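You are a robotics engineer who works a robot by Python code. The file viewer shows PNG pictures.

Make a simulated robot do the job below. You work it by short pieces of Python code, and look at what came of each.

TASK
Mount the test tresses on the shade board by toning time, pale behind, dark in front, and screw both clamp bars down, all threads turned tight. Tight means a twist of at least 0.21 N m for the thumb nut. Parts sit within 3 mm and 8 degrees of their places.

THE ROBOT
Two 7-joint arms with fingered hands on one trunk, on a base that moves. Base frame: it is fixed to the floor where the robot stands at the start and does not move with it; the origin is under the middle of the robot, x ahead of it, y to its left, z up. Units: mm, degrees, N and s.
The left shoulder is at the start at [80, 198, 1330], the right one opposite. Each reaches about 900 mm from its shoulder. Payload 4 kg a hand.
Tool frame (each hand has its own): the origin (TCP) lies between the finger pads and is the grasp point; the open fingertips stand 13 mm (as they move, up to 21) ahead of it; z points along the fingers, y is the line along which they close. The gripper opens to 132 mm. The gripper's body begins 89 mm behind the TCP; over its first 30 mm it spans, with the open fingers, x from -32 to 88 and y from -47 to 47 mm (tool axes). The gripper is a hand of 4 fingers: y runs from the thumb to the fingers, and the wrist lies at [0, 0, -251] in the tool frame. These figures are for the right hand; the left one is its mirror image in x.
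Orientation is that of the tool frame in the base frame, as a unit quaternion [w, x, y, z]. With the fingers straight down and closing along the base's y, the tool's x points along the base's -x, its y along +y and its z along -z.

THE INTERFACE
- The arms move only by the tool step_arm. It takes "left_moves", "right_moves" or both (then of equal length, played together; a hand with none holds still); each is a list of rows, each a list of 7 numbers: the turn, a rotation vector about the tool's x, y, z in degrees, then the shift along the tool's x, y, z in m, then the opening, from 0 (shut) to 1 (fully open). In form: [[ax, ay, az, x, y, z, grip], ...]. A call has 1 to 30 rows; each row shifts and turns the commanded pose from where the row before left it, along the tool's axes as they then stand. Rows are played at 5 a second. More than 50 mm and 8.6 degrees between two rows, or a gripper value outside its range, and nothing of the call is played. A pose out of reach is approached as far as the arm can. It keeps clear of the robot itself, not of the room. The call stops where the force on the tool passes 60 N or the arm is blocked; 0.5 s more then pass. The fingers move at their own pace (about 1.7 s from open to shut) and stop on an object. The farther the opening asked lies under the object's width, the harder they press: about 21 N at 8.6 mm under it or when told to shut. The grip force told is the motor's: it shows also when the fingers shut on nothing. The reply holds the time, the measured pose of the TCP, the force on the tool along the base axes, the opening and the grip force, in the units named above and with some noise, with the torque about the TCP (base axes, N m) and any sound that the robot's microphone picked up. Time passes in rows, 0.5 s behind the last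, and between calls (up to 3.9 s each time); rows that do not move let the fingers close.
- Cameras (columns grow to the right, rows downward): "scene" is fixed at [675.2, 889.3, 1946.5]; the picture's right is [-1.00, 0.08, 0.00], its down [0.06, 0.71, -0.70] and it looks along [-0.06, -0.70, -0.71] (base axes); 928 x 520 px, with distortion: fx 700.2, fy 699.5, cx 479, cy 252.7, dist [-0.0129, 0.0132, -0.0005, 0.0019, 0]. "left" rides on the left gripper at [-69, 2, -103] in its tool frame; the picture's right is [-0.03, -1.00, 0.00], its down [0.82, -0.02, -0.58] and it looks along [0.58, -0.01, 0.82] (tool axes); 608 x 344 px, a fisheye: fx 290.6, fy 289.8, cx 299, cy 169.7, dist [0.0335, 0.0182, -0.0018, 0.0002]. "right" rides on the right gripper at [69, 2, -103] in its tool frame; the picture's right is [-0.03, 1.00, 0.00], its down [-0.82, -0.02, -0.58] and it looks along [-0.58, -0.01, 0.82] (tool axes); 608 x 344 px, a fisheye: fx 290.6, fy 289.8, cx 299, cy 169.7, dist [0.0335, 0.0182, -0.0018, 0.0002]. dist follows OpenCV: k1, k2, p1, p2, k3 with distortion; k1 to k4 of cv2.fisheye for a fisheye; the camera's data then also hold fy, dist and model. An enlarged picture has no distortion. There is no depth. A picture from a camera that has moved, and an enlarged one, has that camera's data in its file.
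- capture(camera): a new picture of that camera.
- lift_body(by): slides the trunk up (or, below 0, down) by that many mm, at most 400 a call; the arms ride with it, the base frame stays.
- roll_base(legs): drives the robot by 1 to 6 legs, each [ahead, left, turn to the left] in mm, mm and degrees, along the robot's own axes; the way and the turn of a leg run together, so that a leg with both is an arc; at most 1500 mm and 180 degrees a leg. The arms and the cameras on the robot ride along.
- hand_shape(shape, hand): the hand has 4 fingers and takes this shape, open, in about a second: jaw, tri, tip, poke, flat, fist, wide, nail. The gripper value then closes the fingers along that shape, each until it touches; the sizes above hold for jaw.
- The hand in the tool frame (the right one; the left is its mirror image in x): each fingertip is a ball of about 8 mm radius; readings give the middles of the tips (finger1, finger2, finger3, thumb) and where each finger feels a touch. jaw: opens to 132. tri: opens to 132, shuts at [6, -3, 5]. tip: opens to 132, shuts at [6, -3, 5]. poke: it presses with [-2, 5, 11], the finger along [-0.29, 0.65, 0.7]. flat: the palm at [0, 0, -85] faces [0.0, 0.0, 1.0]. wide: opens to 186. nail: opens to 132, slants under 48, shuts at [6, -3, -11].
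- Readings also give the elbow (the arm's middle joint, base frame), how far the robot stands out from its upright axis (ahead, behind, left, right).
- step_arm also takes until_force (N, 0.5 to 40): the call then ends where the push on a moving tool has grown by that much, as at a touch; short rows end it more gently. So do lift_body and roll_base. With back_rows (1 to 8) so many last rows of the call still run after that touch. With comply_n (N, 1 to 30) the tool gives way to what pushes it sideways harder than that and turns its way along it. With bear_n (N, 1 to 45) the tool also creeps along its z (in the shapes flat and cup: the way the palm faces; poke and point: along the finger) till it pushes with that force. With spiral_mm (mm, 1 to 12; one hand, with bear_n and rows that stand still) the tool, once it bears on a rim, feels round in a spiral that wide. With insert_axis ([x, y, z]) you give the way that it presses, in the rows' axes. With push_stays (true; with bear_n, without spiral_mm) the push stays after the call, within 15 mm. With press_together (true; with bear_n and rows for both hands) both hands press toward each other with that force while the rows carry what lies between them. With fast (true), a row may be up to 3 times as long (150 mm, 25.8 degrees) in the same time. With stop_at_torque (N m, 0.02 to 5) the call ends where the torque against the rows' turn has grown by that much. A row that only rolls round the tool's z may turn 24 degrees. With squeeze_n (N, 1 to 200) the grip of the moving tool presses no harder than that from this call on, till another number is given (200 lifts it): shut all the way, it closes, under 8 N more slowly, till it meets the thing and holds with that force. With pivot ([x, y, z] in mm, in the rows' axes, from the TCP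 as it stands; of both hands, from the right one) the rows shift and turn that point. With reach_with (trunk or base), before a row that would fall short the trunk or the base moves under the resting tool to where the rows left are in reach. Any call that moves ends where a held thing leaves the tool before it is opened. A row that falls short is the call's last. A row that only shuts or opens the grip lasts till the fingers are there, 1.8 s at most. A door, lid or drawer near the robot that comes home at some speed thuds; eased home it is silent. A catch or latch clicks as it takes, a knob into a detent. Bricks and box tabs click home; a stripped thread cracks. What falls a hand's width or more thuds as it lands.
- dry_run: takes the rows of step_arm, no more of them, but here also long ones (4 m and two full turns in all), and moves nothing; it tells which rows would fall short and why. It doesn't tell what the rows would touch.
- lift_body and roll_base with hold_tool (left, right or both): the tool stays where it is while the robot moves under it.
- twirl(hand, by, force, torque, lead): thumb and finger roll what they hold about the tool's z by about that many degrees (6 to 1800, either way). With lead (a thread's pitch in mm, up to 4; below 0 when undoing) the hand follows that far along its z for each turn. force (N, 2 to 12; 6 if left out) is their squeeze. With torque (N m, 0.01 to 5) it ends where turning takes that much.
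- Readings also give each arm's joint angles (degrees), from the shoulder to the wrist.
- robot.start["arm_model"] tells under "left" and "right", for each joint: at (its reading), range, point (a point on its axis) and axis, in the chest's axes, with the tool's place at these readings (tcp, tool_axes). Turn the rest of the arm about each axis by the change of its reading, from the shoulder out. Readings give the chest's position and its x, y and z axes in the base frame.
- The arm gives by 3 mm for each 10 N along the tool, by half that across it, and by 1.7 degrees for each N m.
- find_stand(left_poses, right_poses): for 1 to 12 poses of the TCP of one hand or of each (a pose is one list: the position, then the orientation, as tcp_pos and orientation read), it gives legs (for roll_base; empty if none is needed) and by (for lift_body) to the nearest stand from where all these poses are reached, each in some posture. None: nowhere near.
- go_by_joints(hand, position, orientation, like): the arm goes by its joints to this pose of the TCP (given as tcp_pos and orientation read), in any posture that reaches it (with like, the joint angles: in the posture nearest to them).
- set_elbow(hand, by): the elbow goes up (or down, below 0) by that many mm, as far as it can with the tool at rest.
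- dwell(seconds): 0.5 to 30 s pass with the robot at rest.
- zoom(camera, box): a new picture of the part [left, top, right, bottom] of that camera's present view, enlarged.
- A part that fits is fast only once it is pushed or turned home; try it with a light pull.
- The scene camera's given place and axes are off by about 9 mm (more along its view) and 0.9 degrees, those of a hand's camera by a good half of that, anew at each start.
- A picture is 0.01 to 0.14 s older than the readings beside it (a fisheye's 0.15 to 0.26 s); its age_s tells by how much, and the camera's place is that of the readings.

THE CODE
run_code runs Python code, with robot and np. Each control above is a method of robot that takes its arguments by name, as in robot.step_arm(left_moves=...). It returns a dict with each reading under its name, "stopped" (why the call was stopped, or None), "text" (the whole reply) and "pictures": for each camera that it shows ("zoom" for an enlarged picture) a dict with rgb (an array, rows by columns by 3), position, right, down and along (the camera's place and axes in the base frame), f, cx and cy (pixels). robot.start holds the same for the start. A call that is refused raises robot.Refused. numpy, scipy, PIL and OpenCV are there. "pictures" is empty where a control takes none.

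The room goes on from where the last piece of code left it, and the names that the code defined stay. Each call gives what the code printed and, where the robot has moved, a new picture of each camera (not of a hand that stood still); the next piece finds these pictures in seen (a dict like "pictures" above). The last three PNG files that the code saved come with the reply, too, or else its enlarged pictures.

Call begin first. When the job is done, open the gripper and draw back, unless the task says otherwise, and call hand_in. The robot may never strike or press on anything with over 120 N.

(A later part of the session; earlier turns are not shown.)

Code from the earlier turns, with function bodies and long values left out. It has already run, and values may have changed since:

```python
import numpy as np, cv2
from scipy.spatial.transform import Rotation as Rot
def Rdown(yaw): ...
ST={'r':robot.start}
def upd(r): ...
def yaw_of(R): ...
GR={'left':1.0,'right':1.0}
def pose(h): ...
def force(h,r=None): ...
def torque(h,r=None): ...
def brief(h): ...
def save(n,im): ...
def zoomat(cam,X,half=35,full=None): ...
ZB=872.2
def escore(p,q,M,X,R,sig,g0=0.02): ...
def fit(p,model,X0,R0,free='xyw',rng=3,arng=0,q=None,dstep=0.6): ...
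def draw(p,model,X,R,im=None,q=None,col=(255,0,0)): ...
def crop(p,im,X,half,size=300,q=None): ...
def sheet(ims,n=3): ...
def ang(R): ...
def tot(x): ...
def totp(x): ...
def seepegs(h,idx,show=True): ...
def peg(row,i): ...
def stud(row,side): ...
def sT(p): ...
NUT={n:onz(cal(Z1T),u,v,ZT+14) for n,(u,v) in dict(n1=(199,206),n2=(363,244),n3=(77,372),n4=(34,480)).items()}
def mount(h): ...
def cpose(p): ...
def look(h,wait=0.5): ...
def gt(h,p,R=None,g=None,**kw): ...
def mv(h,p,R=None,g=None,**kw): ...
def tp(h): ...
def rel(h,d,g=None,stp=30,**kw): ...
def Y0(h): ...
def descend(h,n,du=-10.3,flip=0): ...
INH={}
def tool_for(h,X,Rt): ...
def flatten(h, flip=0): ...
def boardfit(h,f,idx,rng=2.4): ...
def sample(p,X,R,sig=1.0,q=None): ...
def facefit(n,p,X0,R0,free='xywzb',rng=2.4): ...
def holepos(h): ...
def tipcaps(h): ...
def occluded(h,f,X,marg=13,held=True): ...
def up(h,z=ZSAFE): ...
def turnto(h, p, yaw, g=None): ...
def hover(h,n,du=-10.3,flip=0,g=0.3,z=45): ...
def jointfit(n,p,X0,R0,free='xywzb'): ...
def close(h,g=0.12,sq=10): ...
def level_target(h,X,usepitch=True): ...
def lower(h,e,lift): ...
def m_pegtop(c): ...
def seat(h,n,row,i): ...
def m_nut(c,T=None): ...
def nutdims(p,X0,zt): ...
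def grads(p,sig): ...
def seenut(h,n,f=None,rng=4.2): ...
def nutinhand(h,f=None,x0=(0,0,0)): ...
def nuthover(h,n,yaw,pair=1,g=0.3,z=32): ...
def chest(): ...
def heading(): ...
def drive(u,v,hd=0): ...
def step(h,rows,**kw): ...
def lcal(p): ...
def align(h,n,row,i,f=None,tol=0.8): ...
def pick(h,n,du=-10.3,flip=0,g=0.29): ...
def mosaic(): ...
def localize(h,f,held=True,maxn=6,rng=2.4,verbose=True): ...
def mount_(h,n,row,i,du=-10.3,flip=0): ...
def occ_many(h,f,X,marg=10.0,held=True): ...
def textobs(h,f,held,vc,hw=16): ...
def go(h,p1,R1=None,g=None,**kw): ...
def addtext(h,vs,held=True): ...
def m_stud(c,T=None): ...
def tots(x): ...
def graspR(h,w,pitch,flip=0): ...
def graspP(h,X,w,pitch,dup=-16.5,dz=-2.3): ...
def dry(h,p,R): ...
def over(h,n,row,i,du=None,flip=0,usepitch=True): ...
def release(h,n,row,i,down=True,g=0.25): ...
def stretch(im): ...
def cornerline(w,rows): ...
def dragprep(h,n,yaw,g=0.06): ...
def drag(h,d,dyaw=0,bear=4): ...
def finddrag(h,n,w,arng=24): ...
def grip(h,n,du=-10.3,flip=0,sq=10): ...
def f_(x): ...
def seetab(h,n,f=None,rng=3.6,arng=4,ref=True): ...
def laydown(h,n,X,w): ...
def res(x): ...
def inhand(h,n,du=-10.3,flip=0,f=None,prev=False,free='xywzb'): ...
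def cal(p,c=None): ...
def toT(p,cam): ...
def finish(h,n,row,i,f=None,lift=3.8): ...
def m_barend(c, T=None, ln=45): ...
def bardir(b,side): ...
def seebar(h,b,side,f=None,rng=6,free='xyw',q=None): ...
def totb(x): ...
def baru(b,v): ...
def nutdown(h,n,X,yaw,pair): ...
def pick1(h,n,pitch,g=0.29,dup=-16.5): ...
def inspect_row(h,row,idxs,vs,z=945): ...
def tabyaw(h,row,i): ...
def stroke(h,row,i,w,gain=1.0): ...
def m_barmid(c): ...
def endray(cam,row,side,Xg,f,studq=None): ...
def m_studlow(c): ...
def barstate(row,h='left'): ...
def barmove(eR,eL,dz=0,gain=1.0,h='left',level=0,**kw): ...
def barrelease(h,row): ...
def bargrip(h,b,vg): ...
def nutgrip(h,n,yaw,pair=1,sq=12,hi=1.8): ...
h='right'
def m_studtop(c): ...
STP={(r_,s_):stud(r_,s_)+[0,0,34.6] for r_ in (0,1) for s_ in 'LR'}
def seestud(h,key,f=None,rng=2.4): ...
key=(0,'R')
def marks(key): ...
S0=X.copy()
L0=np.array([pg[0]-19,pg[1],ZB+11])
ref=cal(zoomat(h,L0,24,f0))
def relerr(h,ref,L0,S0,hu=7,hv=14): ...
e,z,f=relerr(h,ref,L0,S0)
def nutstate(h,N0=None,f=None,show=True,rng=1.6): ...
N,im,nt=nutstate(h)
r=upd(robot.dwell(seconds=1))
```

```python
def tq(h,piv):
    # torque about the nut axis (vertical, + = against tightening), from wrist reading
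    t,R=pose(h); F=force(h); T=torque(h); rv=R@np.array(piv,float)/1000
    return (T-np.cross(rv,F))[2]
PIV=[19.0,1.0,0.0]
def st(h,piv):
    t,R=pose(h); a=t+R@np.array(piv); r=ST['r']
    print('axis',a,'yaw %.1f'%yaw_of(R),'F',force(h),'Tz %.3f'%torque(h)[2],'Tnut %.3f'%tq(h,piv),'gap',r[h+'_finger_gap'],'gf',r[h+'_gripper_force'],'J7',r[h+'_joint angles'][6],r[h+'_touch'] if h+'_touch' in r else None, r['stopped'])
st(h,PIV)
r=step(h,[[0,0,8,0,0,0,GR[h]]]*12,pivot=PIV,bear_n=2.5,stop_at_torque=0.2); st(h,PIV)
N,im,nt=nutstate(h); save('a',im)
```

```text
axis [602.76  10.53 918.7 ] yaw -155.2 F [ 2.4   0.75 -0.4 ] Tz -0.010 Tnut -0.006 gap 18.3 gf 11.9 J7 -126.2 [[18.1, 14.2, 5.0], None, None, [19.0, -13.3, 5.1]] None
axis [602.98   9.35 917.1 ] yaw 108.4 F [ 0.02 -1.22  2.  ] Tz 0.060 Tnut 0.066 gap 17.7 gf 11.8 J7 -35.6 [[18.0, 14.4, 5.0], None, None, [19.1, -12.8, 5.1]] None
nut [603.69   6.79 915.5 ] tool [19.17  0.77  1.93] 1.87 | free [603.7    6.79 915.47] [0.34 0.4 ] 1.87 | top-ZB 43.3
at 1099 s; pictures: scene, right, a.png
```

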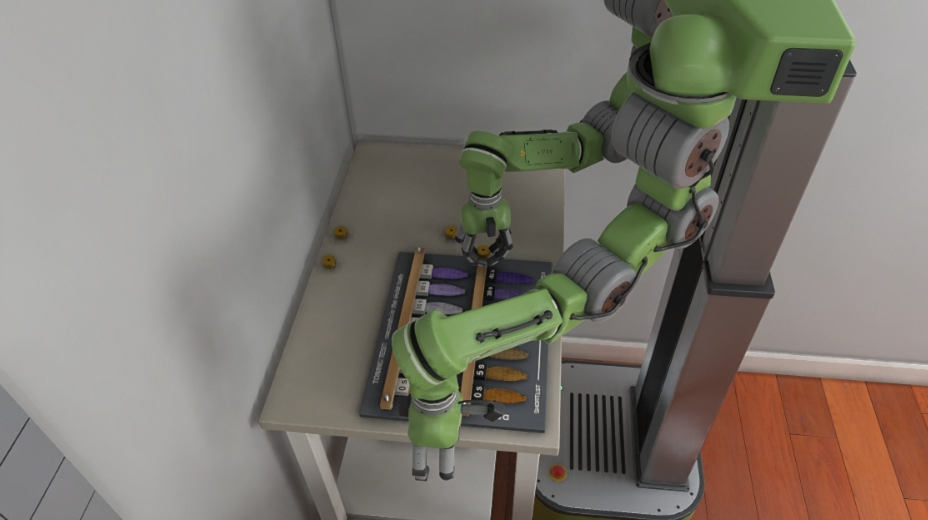

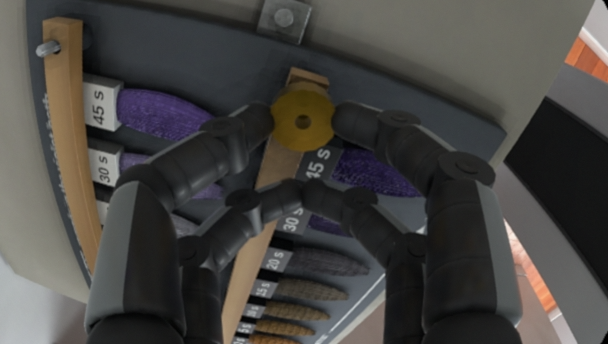

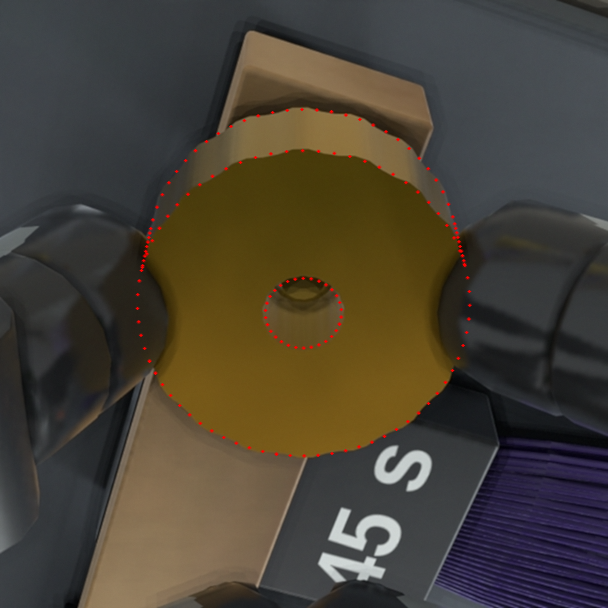

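```python
r=step(h,[[0,0,12,0,0,0,GR[h]]]*14,pivot=PIV,bear_n=2.5,stop_at_torque=0.2); st(h,PIV)
N,im,nt=nutstate(h); save('a',im)
```

```text
Traceback (most recent call last):
  File "code123", line 1, in <module>
    r=step(h,[[0,0,12,0,0,0,GR[h]]]*14,pivot=PIV,bear_n=2.5,stop_at_torque=0.2); st(h,PIV)
  File "code50", line 5, in step
    r=upd(robot.step_arm(**{h+'_moves':rows[i:i+30]},**kw))
          ~~~~~~~~~~~~~~^^^^^^^^^^^^^^^^^^^^^^^^^^^^^^^^^^
Refused: row 1 steps farther than a row can; nothing moved
at 1099 s; pictures: scene
```

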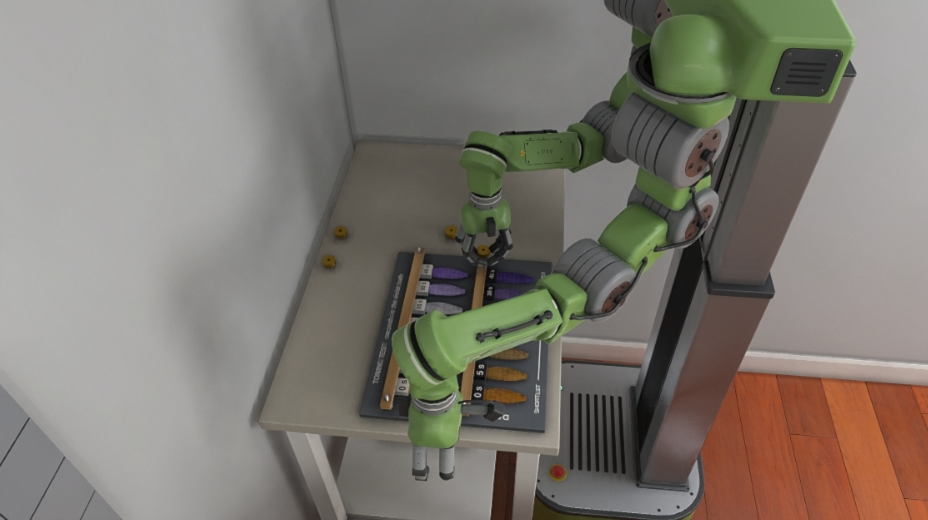

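```python
r=step(h,[[0,0,8,0,0,0,GR[h]]]*21,pivot=PIV,bear_n=2.5,stop_at_torque=0.2); st(h,PIV)
N,im,nt=nutstate(h); save('a',im)
```

```text
axis [602.13  11.18 916.97] yaw -59.7 F [0.17 0.74 2.5 ] Tz 0.030 Tnut 0.039 gap 18.2 gf 12.7 J7 107.2 [[18.1, 15.2, 4.9], None, None, [18.9, -11.6, 5.4]] None
nut [602.33   9.77 916.08] tool [19.02  1.29  1.71] 1.81 | free [602.38   9.7  915.81] [-0.65 -0.37] 1.82 | top-ZB 43.9
at 1104 s; pictures: scene, right, a.png
```

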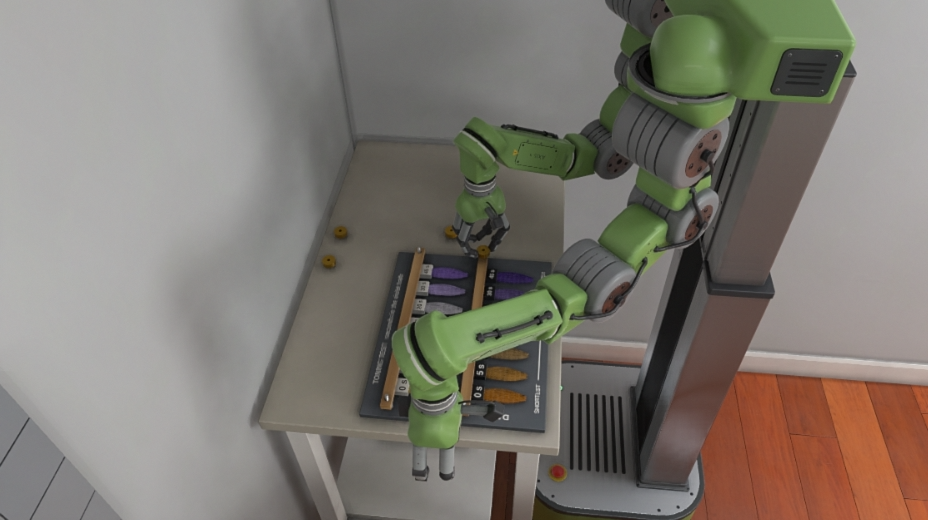

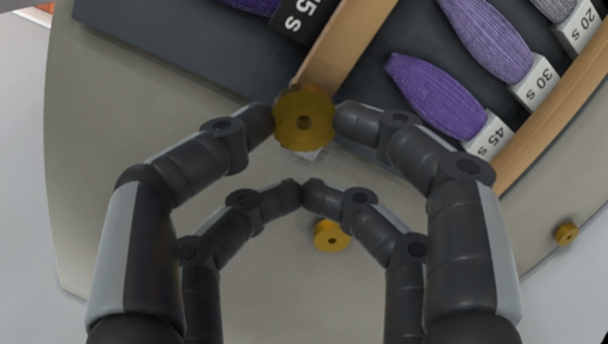

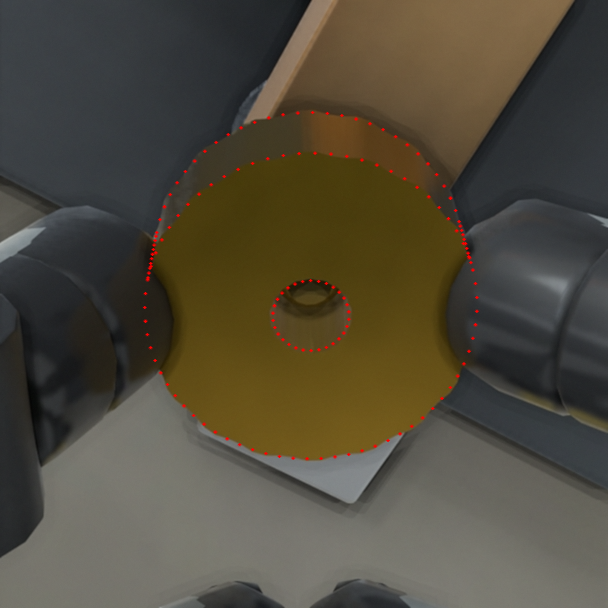

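```python
r=step(h,[[0,0,0,0,0,-0.0005,GR[h]]]*7,until_force=5); st(h,PIV)
r=upd(robot.dwell(seconds=0.5)); st(h,PIV)
N,im,nt=nutstate(h); save('a',im)
```

```text
axis [602.2   11.36 917.82] yaw -59.3 F [-1.54  0.63 -2.  ] Tz 0.030 Tnut 0.010 gap 18.2 gf 12.0 J7 112.5 [[17.0, 14.5, 5.1], None, None, [18.9, -11.5, 4.8]] stopped in row 7 (right hand): the force on the tool changed by as much as was asked; the commanded pose now lies on the row's line, as far along as the tool got
axis [602.2   11.36 917.72] yaw -59.3 F [-0.7  1.6 -3.2] Tz 0.020 Tnut 0.022 gap 18.2 gf 11.8 J7 112.5 [[18.5, 15.4, 5.5], None, None, [18.4, -11.5, 4.7]] None
nut [601.98   9.85 914.96] tool [19.24  1.38  2.76] 1.78 | free [601.98   9.84 914.89] [-0.35 -0.4 ] 1.79 | top-ZB 42.8
at 1107 s; pictures: scene, a.png
```

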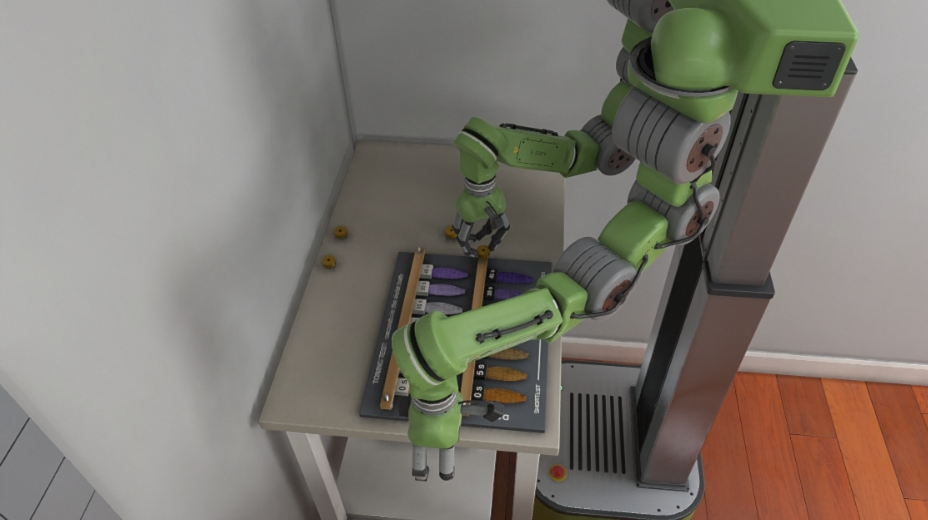

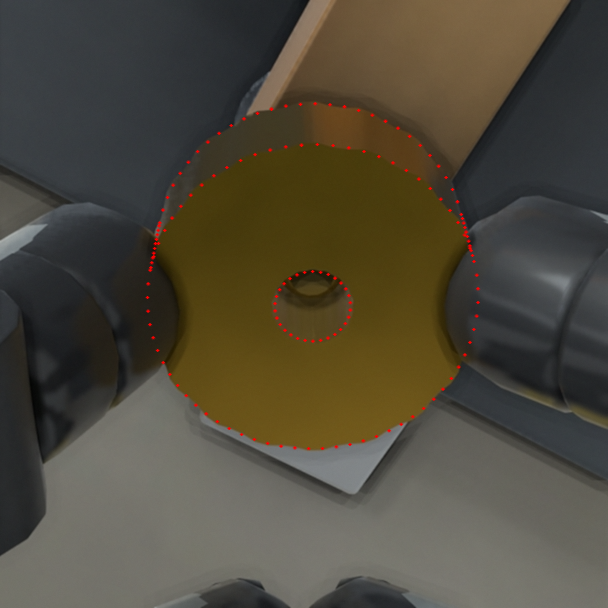

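```python
def sgn(h): return 1 if h=='right' else -1
def rollback(h,piv,deg):
    n=int(np.ceil(abs(deg)/8.4))
    r=step(h,[[0,0,0,0,0,0,0.3]]*2)
    r=step(h,[[0,0,-deg/n,0,0,0,0.3]]*n,pivot=list(map(float,piv)))
    assert not r['stopped'] and not r['short'], r['text']
    return r
def centre(h,key,want,tol=(0.7,1.0,0.8)):
    for k in range(4):
        N,im,nt=nutstate(h,N0=NTOP[key],rng=2.8)
        NTOP[key]=np.array([*STP[key][:2],N[2]])
        e=nt-np.array(want)
        if np.all(np.abs(e)<tol): break
        rel(h,pose(h)[1]@e*0.8)
    return im,nt
NTOP={key:np.array([*STP[key][:2],N[2]])}
step(h,[[0,0,0,0,0,0.001,GR[h]]]); st(h,PIV)
rollback(h,PIV,268); st(h,PIV)
im,nt=centre(h,key,(18.3,0.5,1.8)); save('a',im); st(h,PIV)
```

```text
axis [602.2   11.36 917.32] yaw -59.3 F [-0.48  0.42 -0.4 ] Tz 0.020 Tnut 0.016 gap 18.2 gf 12.1 J7 112.7 [[17.5, 14.6, 5.6], None, None, [19.2, -11.9, 4.9]] None
axis [602.7   10.16 916.45] yaw -151.1 F [-0.12 -0.43 -0.4 ] Tz -0.020 Tnut -0.014 gap 38.3 gf 0.1 J7 -129.3 None None
nut [604.48  10.38 916.75] tool [20.01  0.9   1.41] 2.00 | free [604.47  10.38 916.7 ] [-0.44  0.02] 2.02 | top-ZB 44.6
nut [602.51   9.62 917.12] tool [18.52  1.02  2.24] 2.03 | free [602.5    9.64 917.1 ] [-0.33  0.03] 2.03 | top-ZB 44.9
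axis [604.44  11.19 918.25] yaw -151.1 F [-0.77 -0.24  0.9 ] Tz -0.010 Tnut -0.012 gap 38.3 gf 0.1 J7 -129.4 None None
at 1119 s; pictures: scene, right, a.png
```

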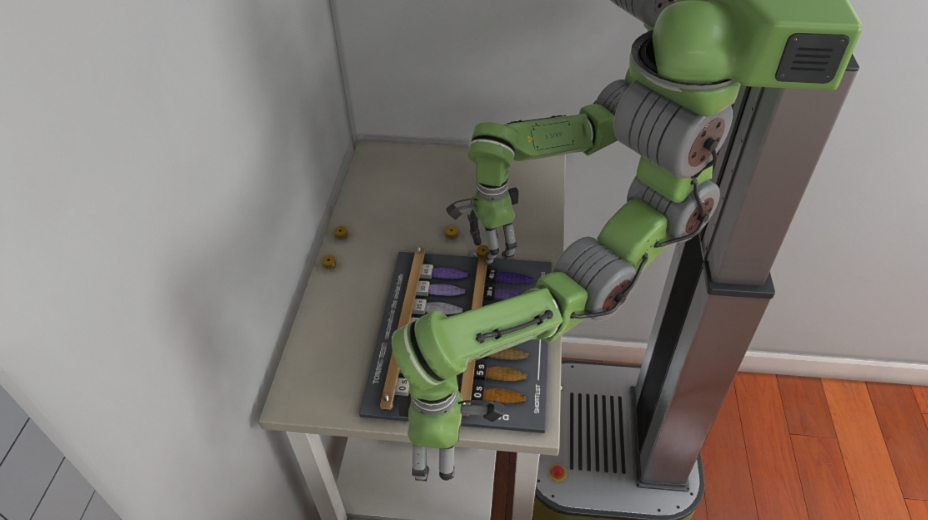

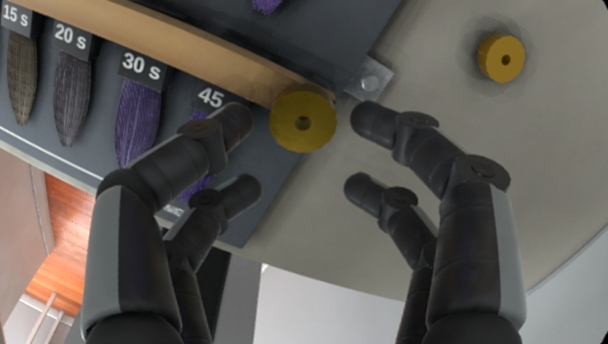

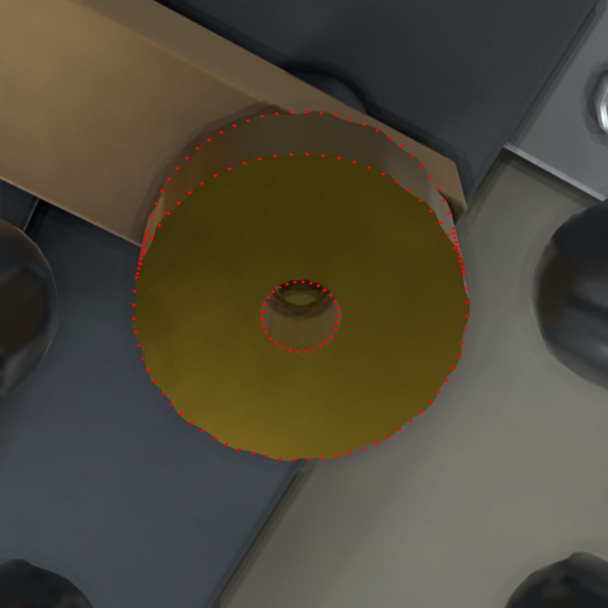

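```python
LOG={}
def holeimg(h,key,f=None):
    f=f or look(h); N,im,nt=nutstate(h,N0=NTOP[key],f=f,rng=2.8); p=zoomat(h,N,10,f)
    return crop(p,p['rgb'],N,5,240)
def stroke(h,key,nt,deg=264,sq=12,tstop=0.15,bear=2.0):
    r=step(h,[[0,0,0,0,0,0,0.05]]*2,squeeze_n=sq); piv=[float(nt[0]),float(nt[1]),0.]
    st(h,piv); y0=ST['r'][h+'_joint angles'][6]; R0=pose(h)[1]
    n=int(round(deg/8)); done=0
    for part in (n//2,n-n//2):
        Ra=pose(h)[1]
        r=step(h,[[0,0,8,0,0,0,0.05]]*part,pivot=piv,bear_n=bear,stop_at_torque=tstop)
        d=(yaw_of(Ra)-yaw_of(pose(h)[1])+90)%360-90; done+=d
        st(h,piv)
        if r['stopped'] or r['short']: break
    LOG[key]=LOG.get(key,0)+done; print('turned %.0f total %.0f'%(done,LOG[key]))
    return done,piv,bool(r['stopped'] or r['short'])
LOG[key]=264
ims=[holeimg(h,key)]
for k in range(2):
    done,piv,stp=stroke(h,key,nt)
    if stp: break
    rollback(h,piv,done); im,nt=centre(h,key,(18.3,0.8,1.6)); ims.append(holeimg(h,key))
save('a',sheet(ims,4))
```

```text
nut [602.56   9.6  917.09] tool [18.55  1.07  2.27] 2.03 | free [602.55   9.61 917.07] [-0.36 -0.05] 2.04 | top-ZB 44.9
axis [603.78  11.19 918.05] yaw -151.1 F [-0.61  1.11  0.3 ] Tz 0.090 Tnut 0.067 gap 15.3 gf 12.0 J7 -129.4 [[17.9, 14.8, 6.3], None, None, [18.7, -12.5, 5.7]] None
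axis [602.17  10.5  916.86] yaw 80.6 F [ 1.5  -3.18  1.7 ] Tz 0.060 Tnut 0.020 gap 14.9 gf 12.0 J7 -8.5 [[18.4, 15.7, 6.4], None, None, [18.9, -12.4, 5.9]] None
axis [601.77  11.61 915.18] yaw -55.2 F [-2.33 -1.14  1.1 ] Tz 0.090 Tnut 0.042 gap 14.9 gf 12.0 J7 111.5 [[17.5, 15.0, 6.2], None, None, [19.1, -12.9, 6.4]] None
turned 264 total 528
nut [603.74   9.43 914.47] tool [18.36  0.9   2.  ] 2.04 | free [603.75   9.43 914.48] [-0.19  0.14] 2.02 | top-ZB 42.3
nut [603.85   9.48 914.56] tool [18.39  0.87  1.92] 2.02 | free [603.84   9.48 914.51] [-0.23  0.25] 2.03 | top-ZB 42.4
axis [603.06  10.86 916.57] yaw -151.3 F [ 0.98  0.18 -0.8 ] Tz 0.020 Tnut 0.025 gap 20.2 gf 11.8 J7 -130.4 [[17.5, 15.0, 5.4], None, None, [18.6, -13.4, 4.7]] None
axis [602.08  11.87 914.43] yaw 80.9 F [-0.59 -1.23  2.  ] Tz 0.000 Tnut 0.006 gap 19.7 gf 11.9 J7 -9.6 [[18.2, 15.6, 5.4], None, None, [18.9, -13.6, 5.1]] None
axis [603.54  12.18 914.2 ] yaw -55.5 F [-3.25 -0.6   1.1 ] Tz 0.060 Tnut 0.003 gap 19.5 gf 12.2 J7 111.2 [[17.7, 13.8, 4.6], None, None, [18.8, -13.2, 4.5]] None
turned 264 total 792
nut [603.62  10.48 914.35] tool [18.22  1.39  0.44] 2.03 | free [603.62  10.47 914.28] [-0.23  0.51] 2.04 | top-ZB 42.1
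nut [603.64   9.84 913.73] tool [18.31  1.13  1.46] 2.06 | free [603.64   9.85 913.68] [-0.39  0.36] 2.05 | top-ZB 41.5
nut [603.63   9.9  913.83] tool [18.3   1.17  1.46] 2.05 | free [603.62   9.9  913.76] [-0.36  0.36] 2.06 | top-ZB 41.6
at 1158 s; pictures: scene, a.png
```

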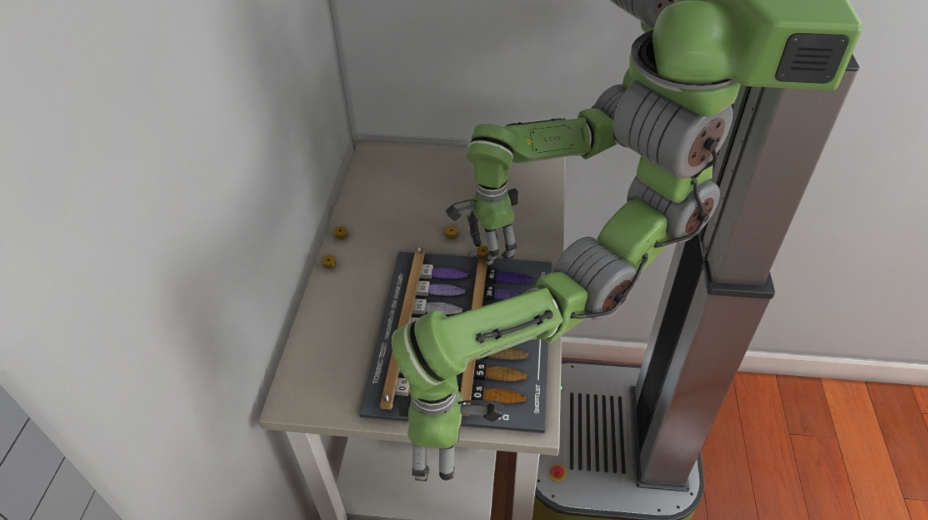

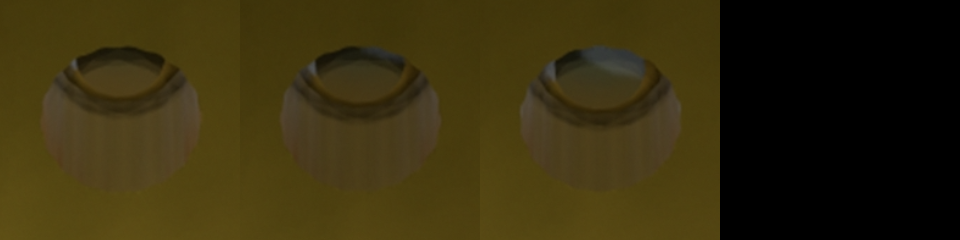

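```python
def spin(h,deg,g=None):
    g=GR[h] if g is None else g
    n=int(np.ceil(abs(deg)/22))
    r=step(h,[[0,0,deg/n,0,0,0,g]]*n); assert not r['stopped'] and not r['short'], r['text']
    return r
rel(h,[0,0,14],stp=7); rel(h,[0,0,40])
spin(h,208.5); brief(h); print(ST['r']['right_joint angles'])
im=nuthover(h,'n3',0,pair=-1); save('a',im); brief(h); print(NUT)
```

```text
right p [586.75   3.27 968.8 ] yaw 0.2 z [0.002, 0.0, -1.0] F [ 0.5 -0.3 -0.2] T [-0.03  0.05 -0.01] gap 38.7 gf 0.1 stop None
[-36.2, -29.5, 54.9, 93.0, 104.6, 165.1, 50.7]
n3 [916.87 -58.35 877.2 ] 2.02 [916.95 -58.35 877.05] 2.04
right p [901.82 -58.77 907.5 ] yaw -0.0 z [0.0, 0.0, -1.0] F [ 0.1 -0.5  0.6] T [0.03 0.02 0.05] gap 38.7 gf 0.0 stop None
{'n1': array([677.59, -81.73, 877.2 ]), 'n2': array([ 733.18, -253.41,  877.2 ]), 'n3': array([916.87, -58.35, 877.2 ]), 'n4': array([923.62,  28.98, 877.2 ])}
at 1166 s; pictures: scene, right, a.png
```

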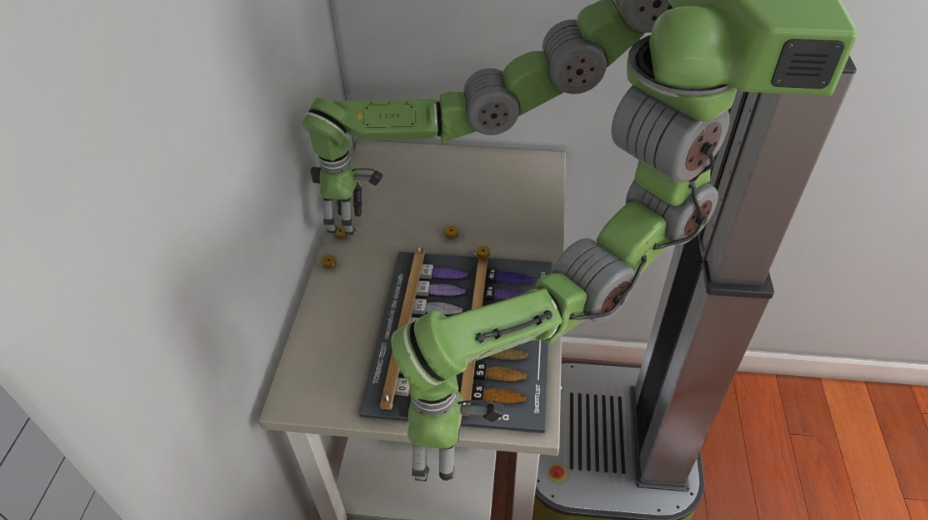

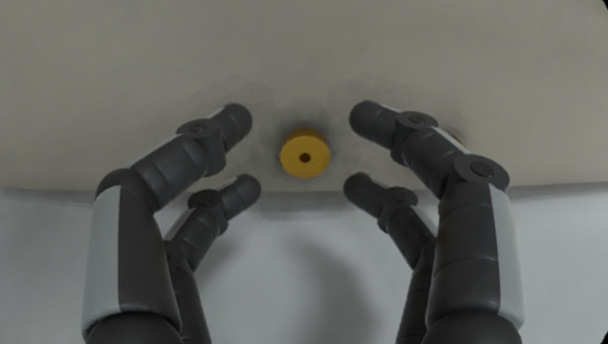

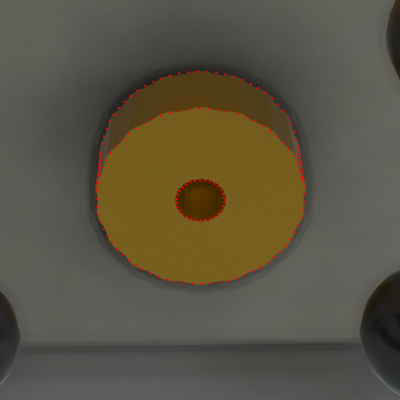

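```python
im=nutgrip(h,'n3',0,pair=-1); save('a',im); brief(h)
```

```text
centre err [-1.47 -0.04 -0.54] 2.04
centre err [-0.15 -0.    0.8 ] 2.09
17.6 12.0 [None, [-18.4, 14.1, 4.7], [-19.3, -14.5, 4.9], None]
nut in hand [-19.47  -0.05   2.1 ] 1.60 | free [-19.82   0.01   2.59] [-0.24 -0.81  0.  ] 1.62
right p [897.97 -57.14 918.  ] yaw -0.0 z [-0.002, -0.0, -1.0] F [-0.8  0.3 -0.5] T [0.04 0.01 0.  ] gap 17.6 gf 12.1 stop None
at 1178 s; pictures: scene, right, a.png
```

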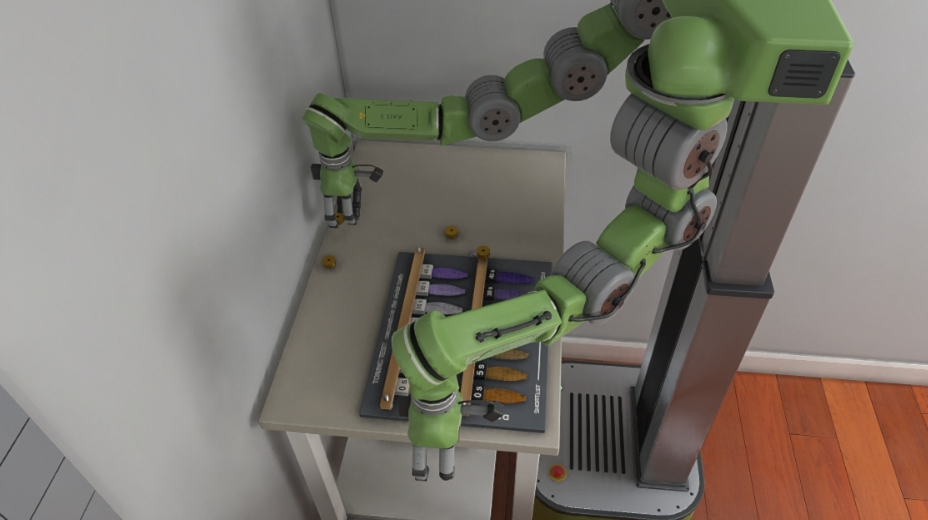

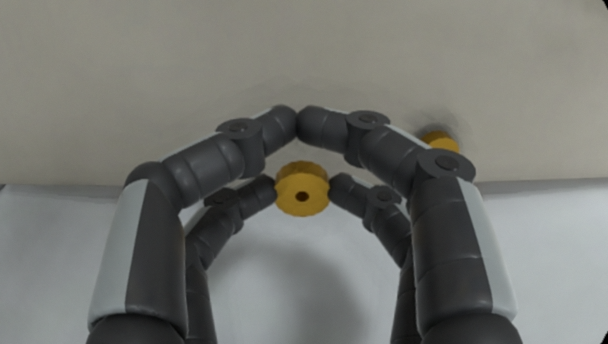

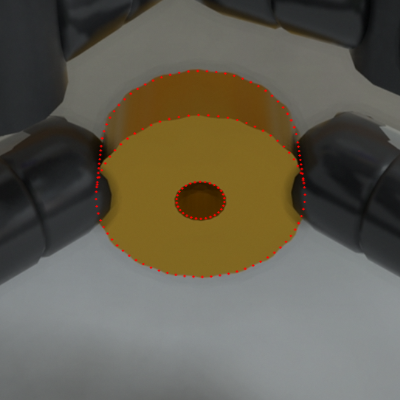

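```python
im=nutdown(h,'n3',[825,-130,877.2],0,-1); save('a',im); brief(h)
```

```text
down [ 0.37  1.12 -1.74] True
n3 [ 823.91 -129.26  877.2 ] 2.22 [ 823.08 -129.26  878.62] 2.35
right p [ 805.48 -124.34  912.8 ] yaw -0.0 z [0.0, 0.0, -1.0] F [ 0.   0.3 -0.1] T [-0.    0.01 -0.03] gap 39.7 gf 0.0 stop None
at 1189 s; pictures: scene, right, a.png
```

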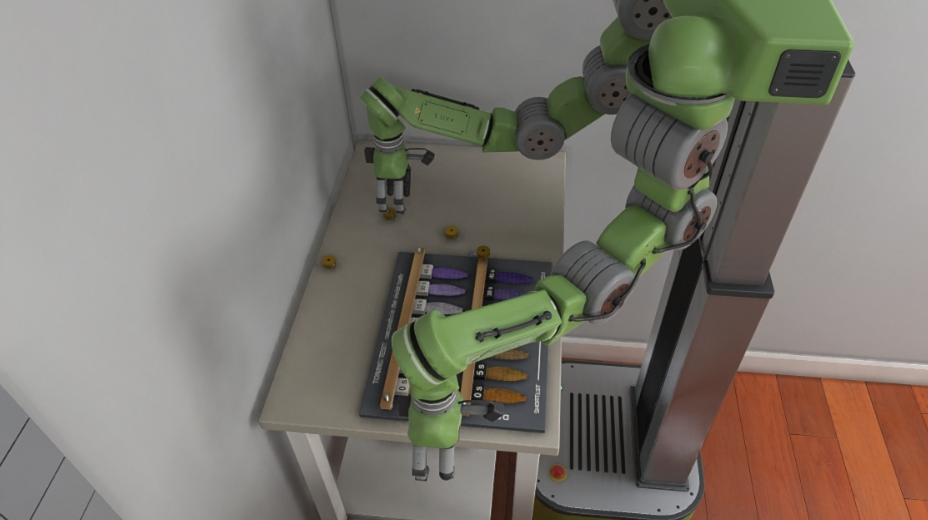

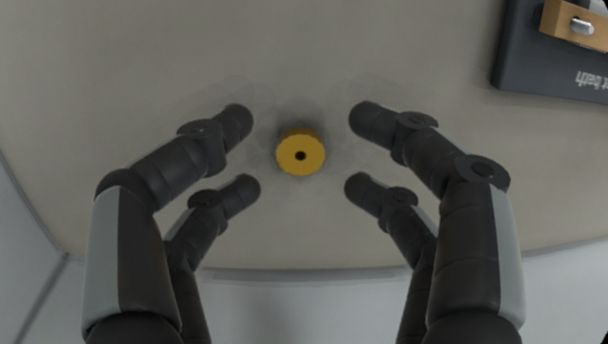

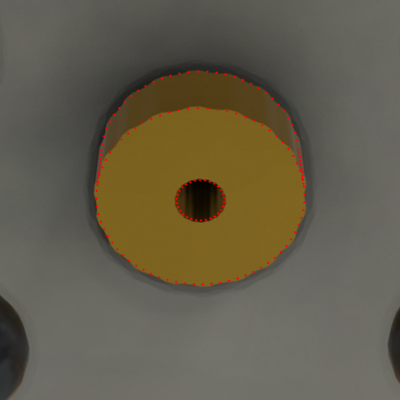

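```python
R=Rdown(0); gt(h,NUT['n3']-R[:,0]*18+[0,0,32],R); seenut(h,'n3')
im=nutgrip(h,'n3',0,pair=1); save('a',im); brief(h)
key=(1,'R')
up(h,960); gt(h,[750,-20,960],Rdown(0)); print(ST['r']['right_joint angles'], ST['r']["right joints allow a turn about the tool's z of"])
```

```text
n3 [ 822.98 -128.02  877.2 ] 2.24 [ 822.84 -128.01  877.59] 2.25
centre err [1.95 1.02 0.89] 2.30
centre err [-0.55  0.28  0.87] 2.29
19.1 11.8 [[19.3, 14.3, 5.0], None, None, [18.1, -12.5, 4.8]]
nut in hand [17.25  0.24  1.97] 1.55 | free [17.14  0.22  2.29] [-0.23 -0.78  0.  ] 1.55
right p [ 841.26 -123.77  917.4 ] yaw 0.1 z [-0.01, -0.001, -1.0] F [ 0.8 -0.6 -0.8] T [ 0.02 -0.03  0.03] gap 19.1 gf 12.6 stop None
[-21.0, 4.1, 38.7, 72.5, 114.6, 154.6, 45.0] [130.0, -240.0]
at 1200 s; pictures: scene, right, a.png
```

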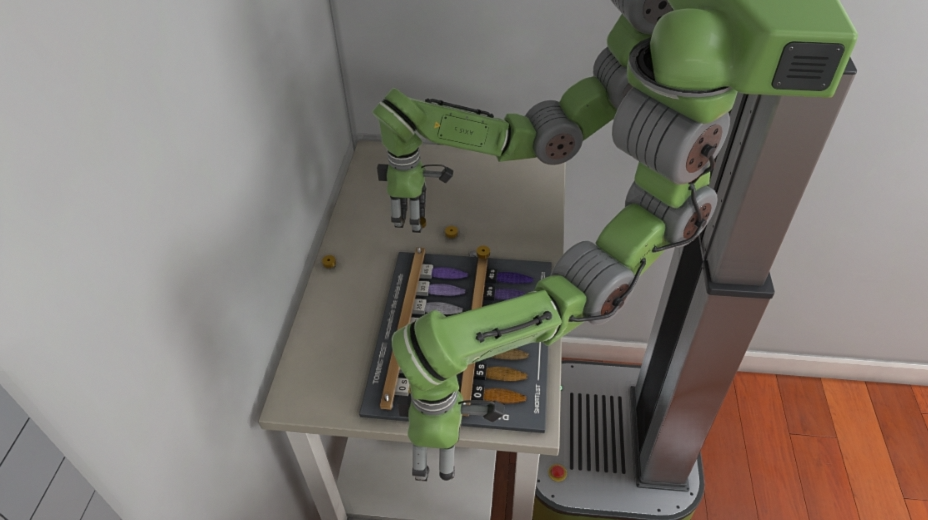

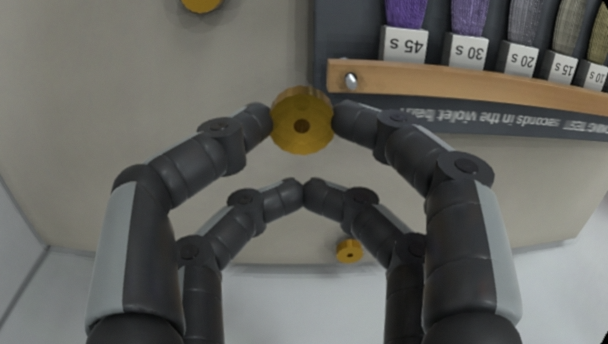

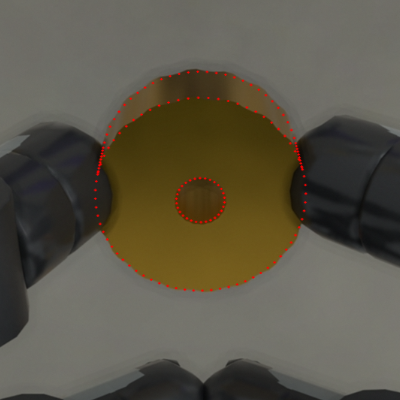

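```python
spin(h,-200); brief(h)
def beside(h,key,yaw):
    R=Rdown(yaw); t=STP[key]-R@(INH[h][0]+[16*sgn(h),0,16+3])
    gt(h,[t[0],t[1],max(tp(h)[2],t[2]+25)],R); look(h)
    gt(h,t+[0,0,10],R,stp=12); mv(h,t,R,stp=2,until_force=3)
    f0=look(h); X,N,im,p=seestud(h,key,f0,rng=3.6); brief(h)
    return f0,X,N,im
f0,X,N,im=beside(h,key,200); save('a',im)
```

```text
right p [751.79 -18.49 959.8 ] yaw -159.7 z [0.003, 0.005, -1.0] F [-0.9  0.   0. ] T [ 0.01 -0.02  0.02] gap 19.1 gf 11.7 stop None
stud [734.59   8.09 906.8 ] 2.24 in tool [34.58  2.17 20.32] | nut in tool [17.63  0.5   1.97] 1.68 free [17.56  0.51  2.17] [-0.55  0.26 -0.  ] | stud-nut [ 16.54   4.22 -18.31]
right p [701.29   0.2  926.2 ] yaw -160.3 z [0.001, 0.004, -1.0] F [ 0.2  0.3 -0.4] T [0.01 0.03 0.01] gap 19.1 gf 12.5 stop None
at 1208 s; pictures: scene, right, a.png
```

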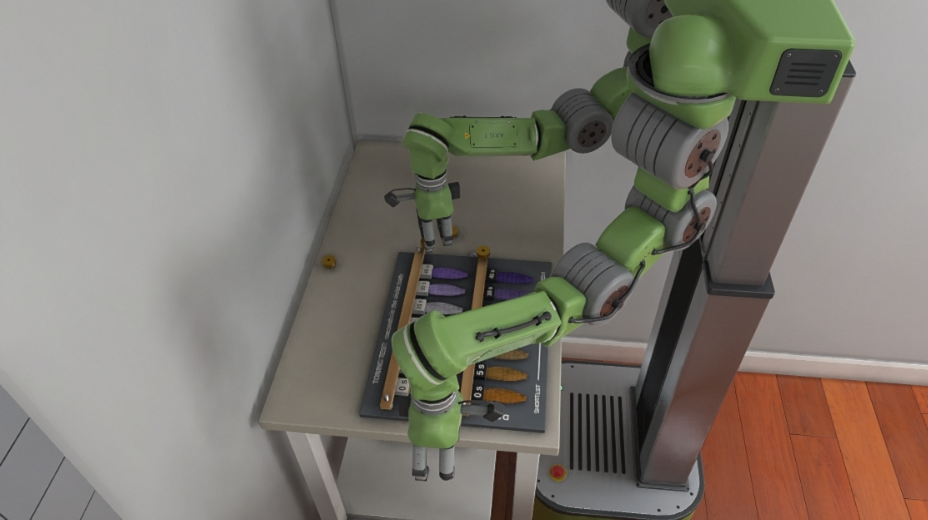

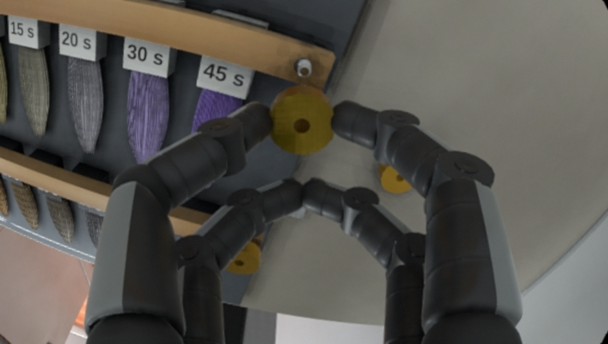

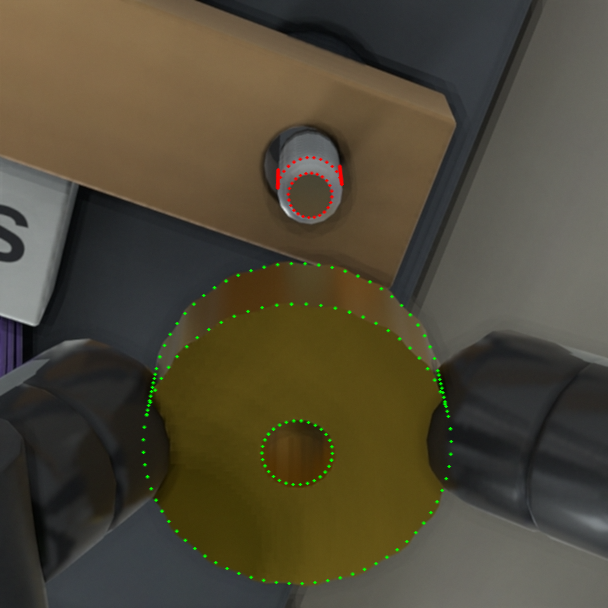

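```python
def over(h,key,f0,X,N,k=0):
    S0=X.copy()
    pg=sorted([peg(key[0],i) for i in range(7)],key=lambda a:np.linalg.norm(a[:2]-S0[:2]))[k]
    L0=np.array([pg[0]-19,pg[1],ZB+11]); ref=cal(zoomat(h,L0,24,f0))
    d=S0-N; d[2]=0; rel(h,d,stp=8)
    for j in range(4):
        e,z,f=relerr(h,ref,L0,S0)
        if np.hypot(e[0],e[1])<0.7: break
        rel(h,[e[0]*0.8,e[1]*0.8,0])
    return ref,L0,S0,e
ref,L0,S0,e=over(h,key,f0,X,N)
assert np.hypot(e[0],e[1])<0.9
z0=tp(h)[2]
r=step(h,[[0,0,0,0,0,0.0007,GR[h]]]*16,until_force=2.5); brief(h)
N,im,nt=nutstate(h); save('a',im); brief(h)
```

```text
label shift [0.16 0.05 0.  ] 0.70 nut in tool [17.79  0.57  1.97] 1.58 stud-nut [  0.4    0.2  -18.91]
right p [717.33   5.28 917.2 ] yaw -159.8 z [0.0, 0.0, -1.0] F [ 2.2  2.3 -1.2] T [-0.02  0.03  0.02] gap 18.7 gf 11.8 stop stopped in row 15 (right hand): the force on the tool changed by as much as was asked; the commanded pose now lies on the row's line, as far along as the tool got
nut [735.46  10.13 916.67] tool [18.37  0.16  1.63] 1.76 | free [735.36  10.15 916.39] [-0.53  0.71] 1.77 | top-ZB 44.5
right p [717.33   5.28 917.3 ] yaw -159.8 z [0.0, 0.0, -1.0] F [ 2.7  0.7 -2.5] T [-0.01  0.04 -0.02] gap 18.7 gf 12.3 stop None
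at 1213 s; pictures: scene, right, a.png
```

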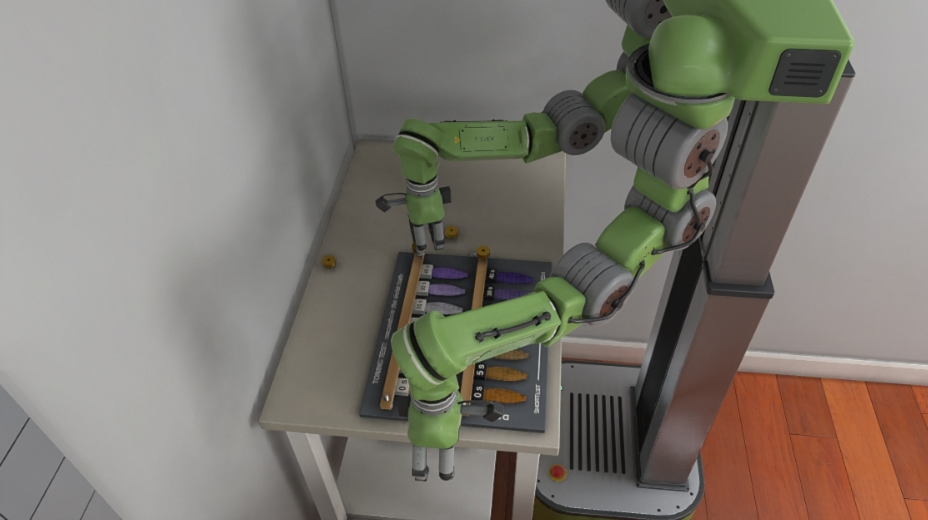

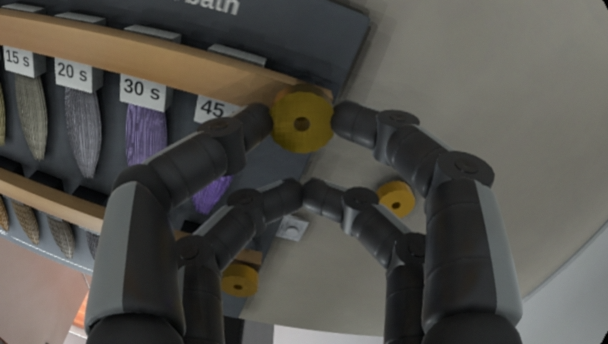

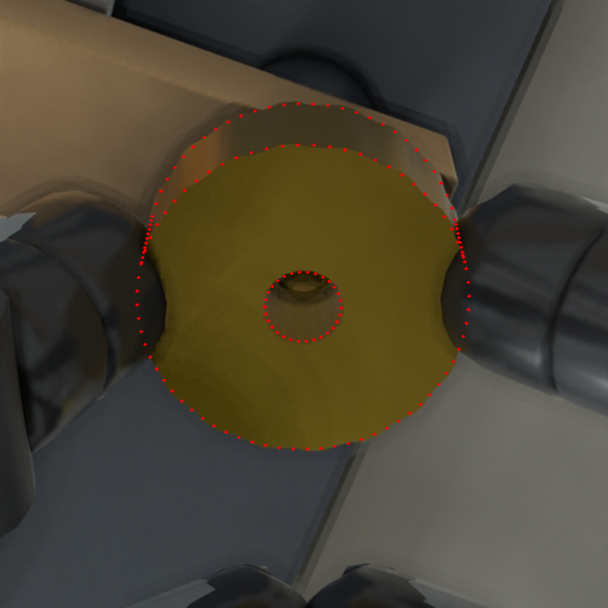

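```python
NTOP[key]=np.array([*STP[key][:2],N[2]])
done,piv,stp=stroke(h,key,nt)
r=step(h,[[0,0,0,0,0,-0.0005,GR[h]]]*8,until_force=5); r=upd(robot.dwell(seconds=0.5)); st(h,piv)
ims=[holeimg(h,key)]; save('a',sheet(ims,4))
```

```text
axis [734.53  11.44 917.3 ] yaw -159.8 F [ 2.65  1.1  -3.  ] Tz -0.010 Tnut -0.013 gap 18.7 gf 12.2 J7 -130.9 [[19.0, 13.4, 5.0], None, None, [17.3, -12.7, 5.2]] None
axis [734.19   9.55 916.99] yaw 71.7 F [ 1.09 -2.04  2.1 ] Tz 0.010 Tnut -0.021 gap 18.7 gf 11.5 J7 -6.7 [[19.6, 13.8, 5.2], None, None, [18.4, -13.1, 5.1]] None
axis [733.74  11.06 915.76] yaw -63.9 F [-3.16  1.15  0.5 ] Tz 0.070 Tnut 0.027 gap 19.0 gf 11.8 J7 116.3 [[18.5, 14.1, 5.4], None, None, [18.0, -13.0, 4.3]] None
turned 264 total 264
axis [734.08  11.72 916.83] yaw -63.8 F [-1.05  0.72 -2.7 ] Tz 0.030 Tnut 0.018 gap 18.5 gf 12.4 J7 115.8 [[18.5, 14.1, 5.6], None, None, [18.2, -12.6, 5.7]] None
nut [734.44   9.25 914.86] tool [18.58  0.59  1.84] 1.77 | free [734.46   9.23 914.8 ] [-0.3 -0.6] 1.77 | top-ZB 42.7
at 1224 s; pictures: scene, right, a.png
```

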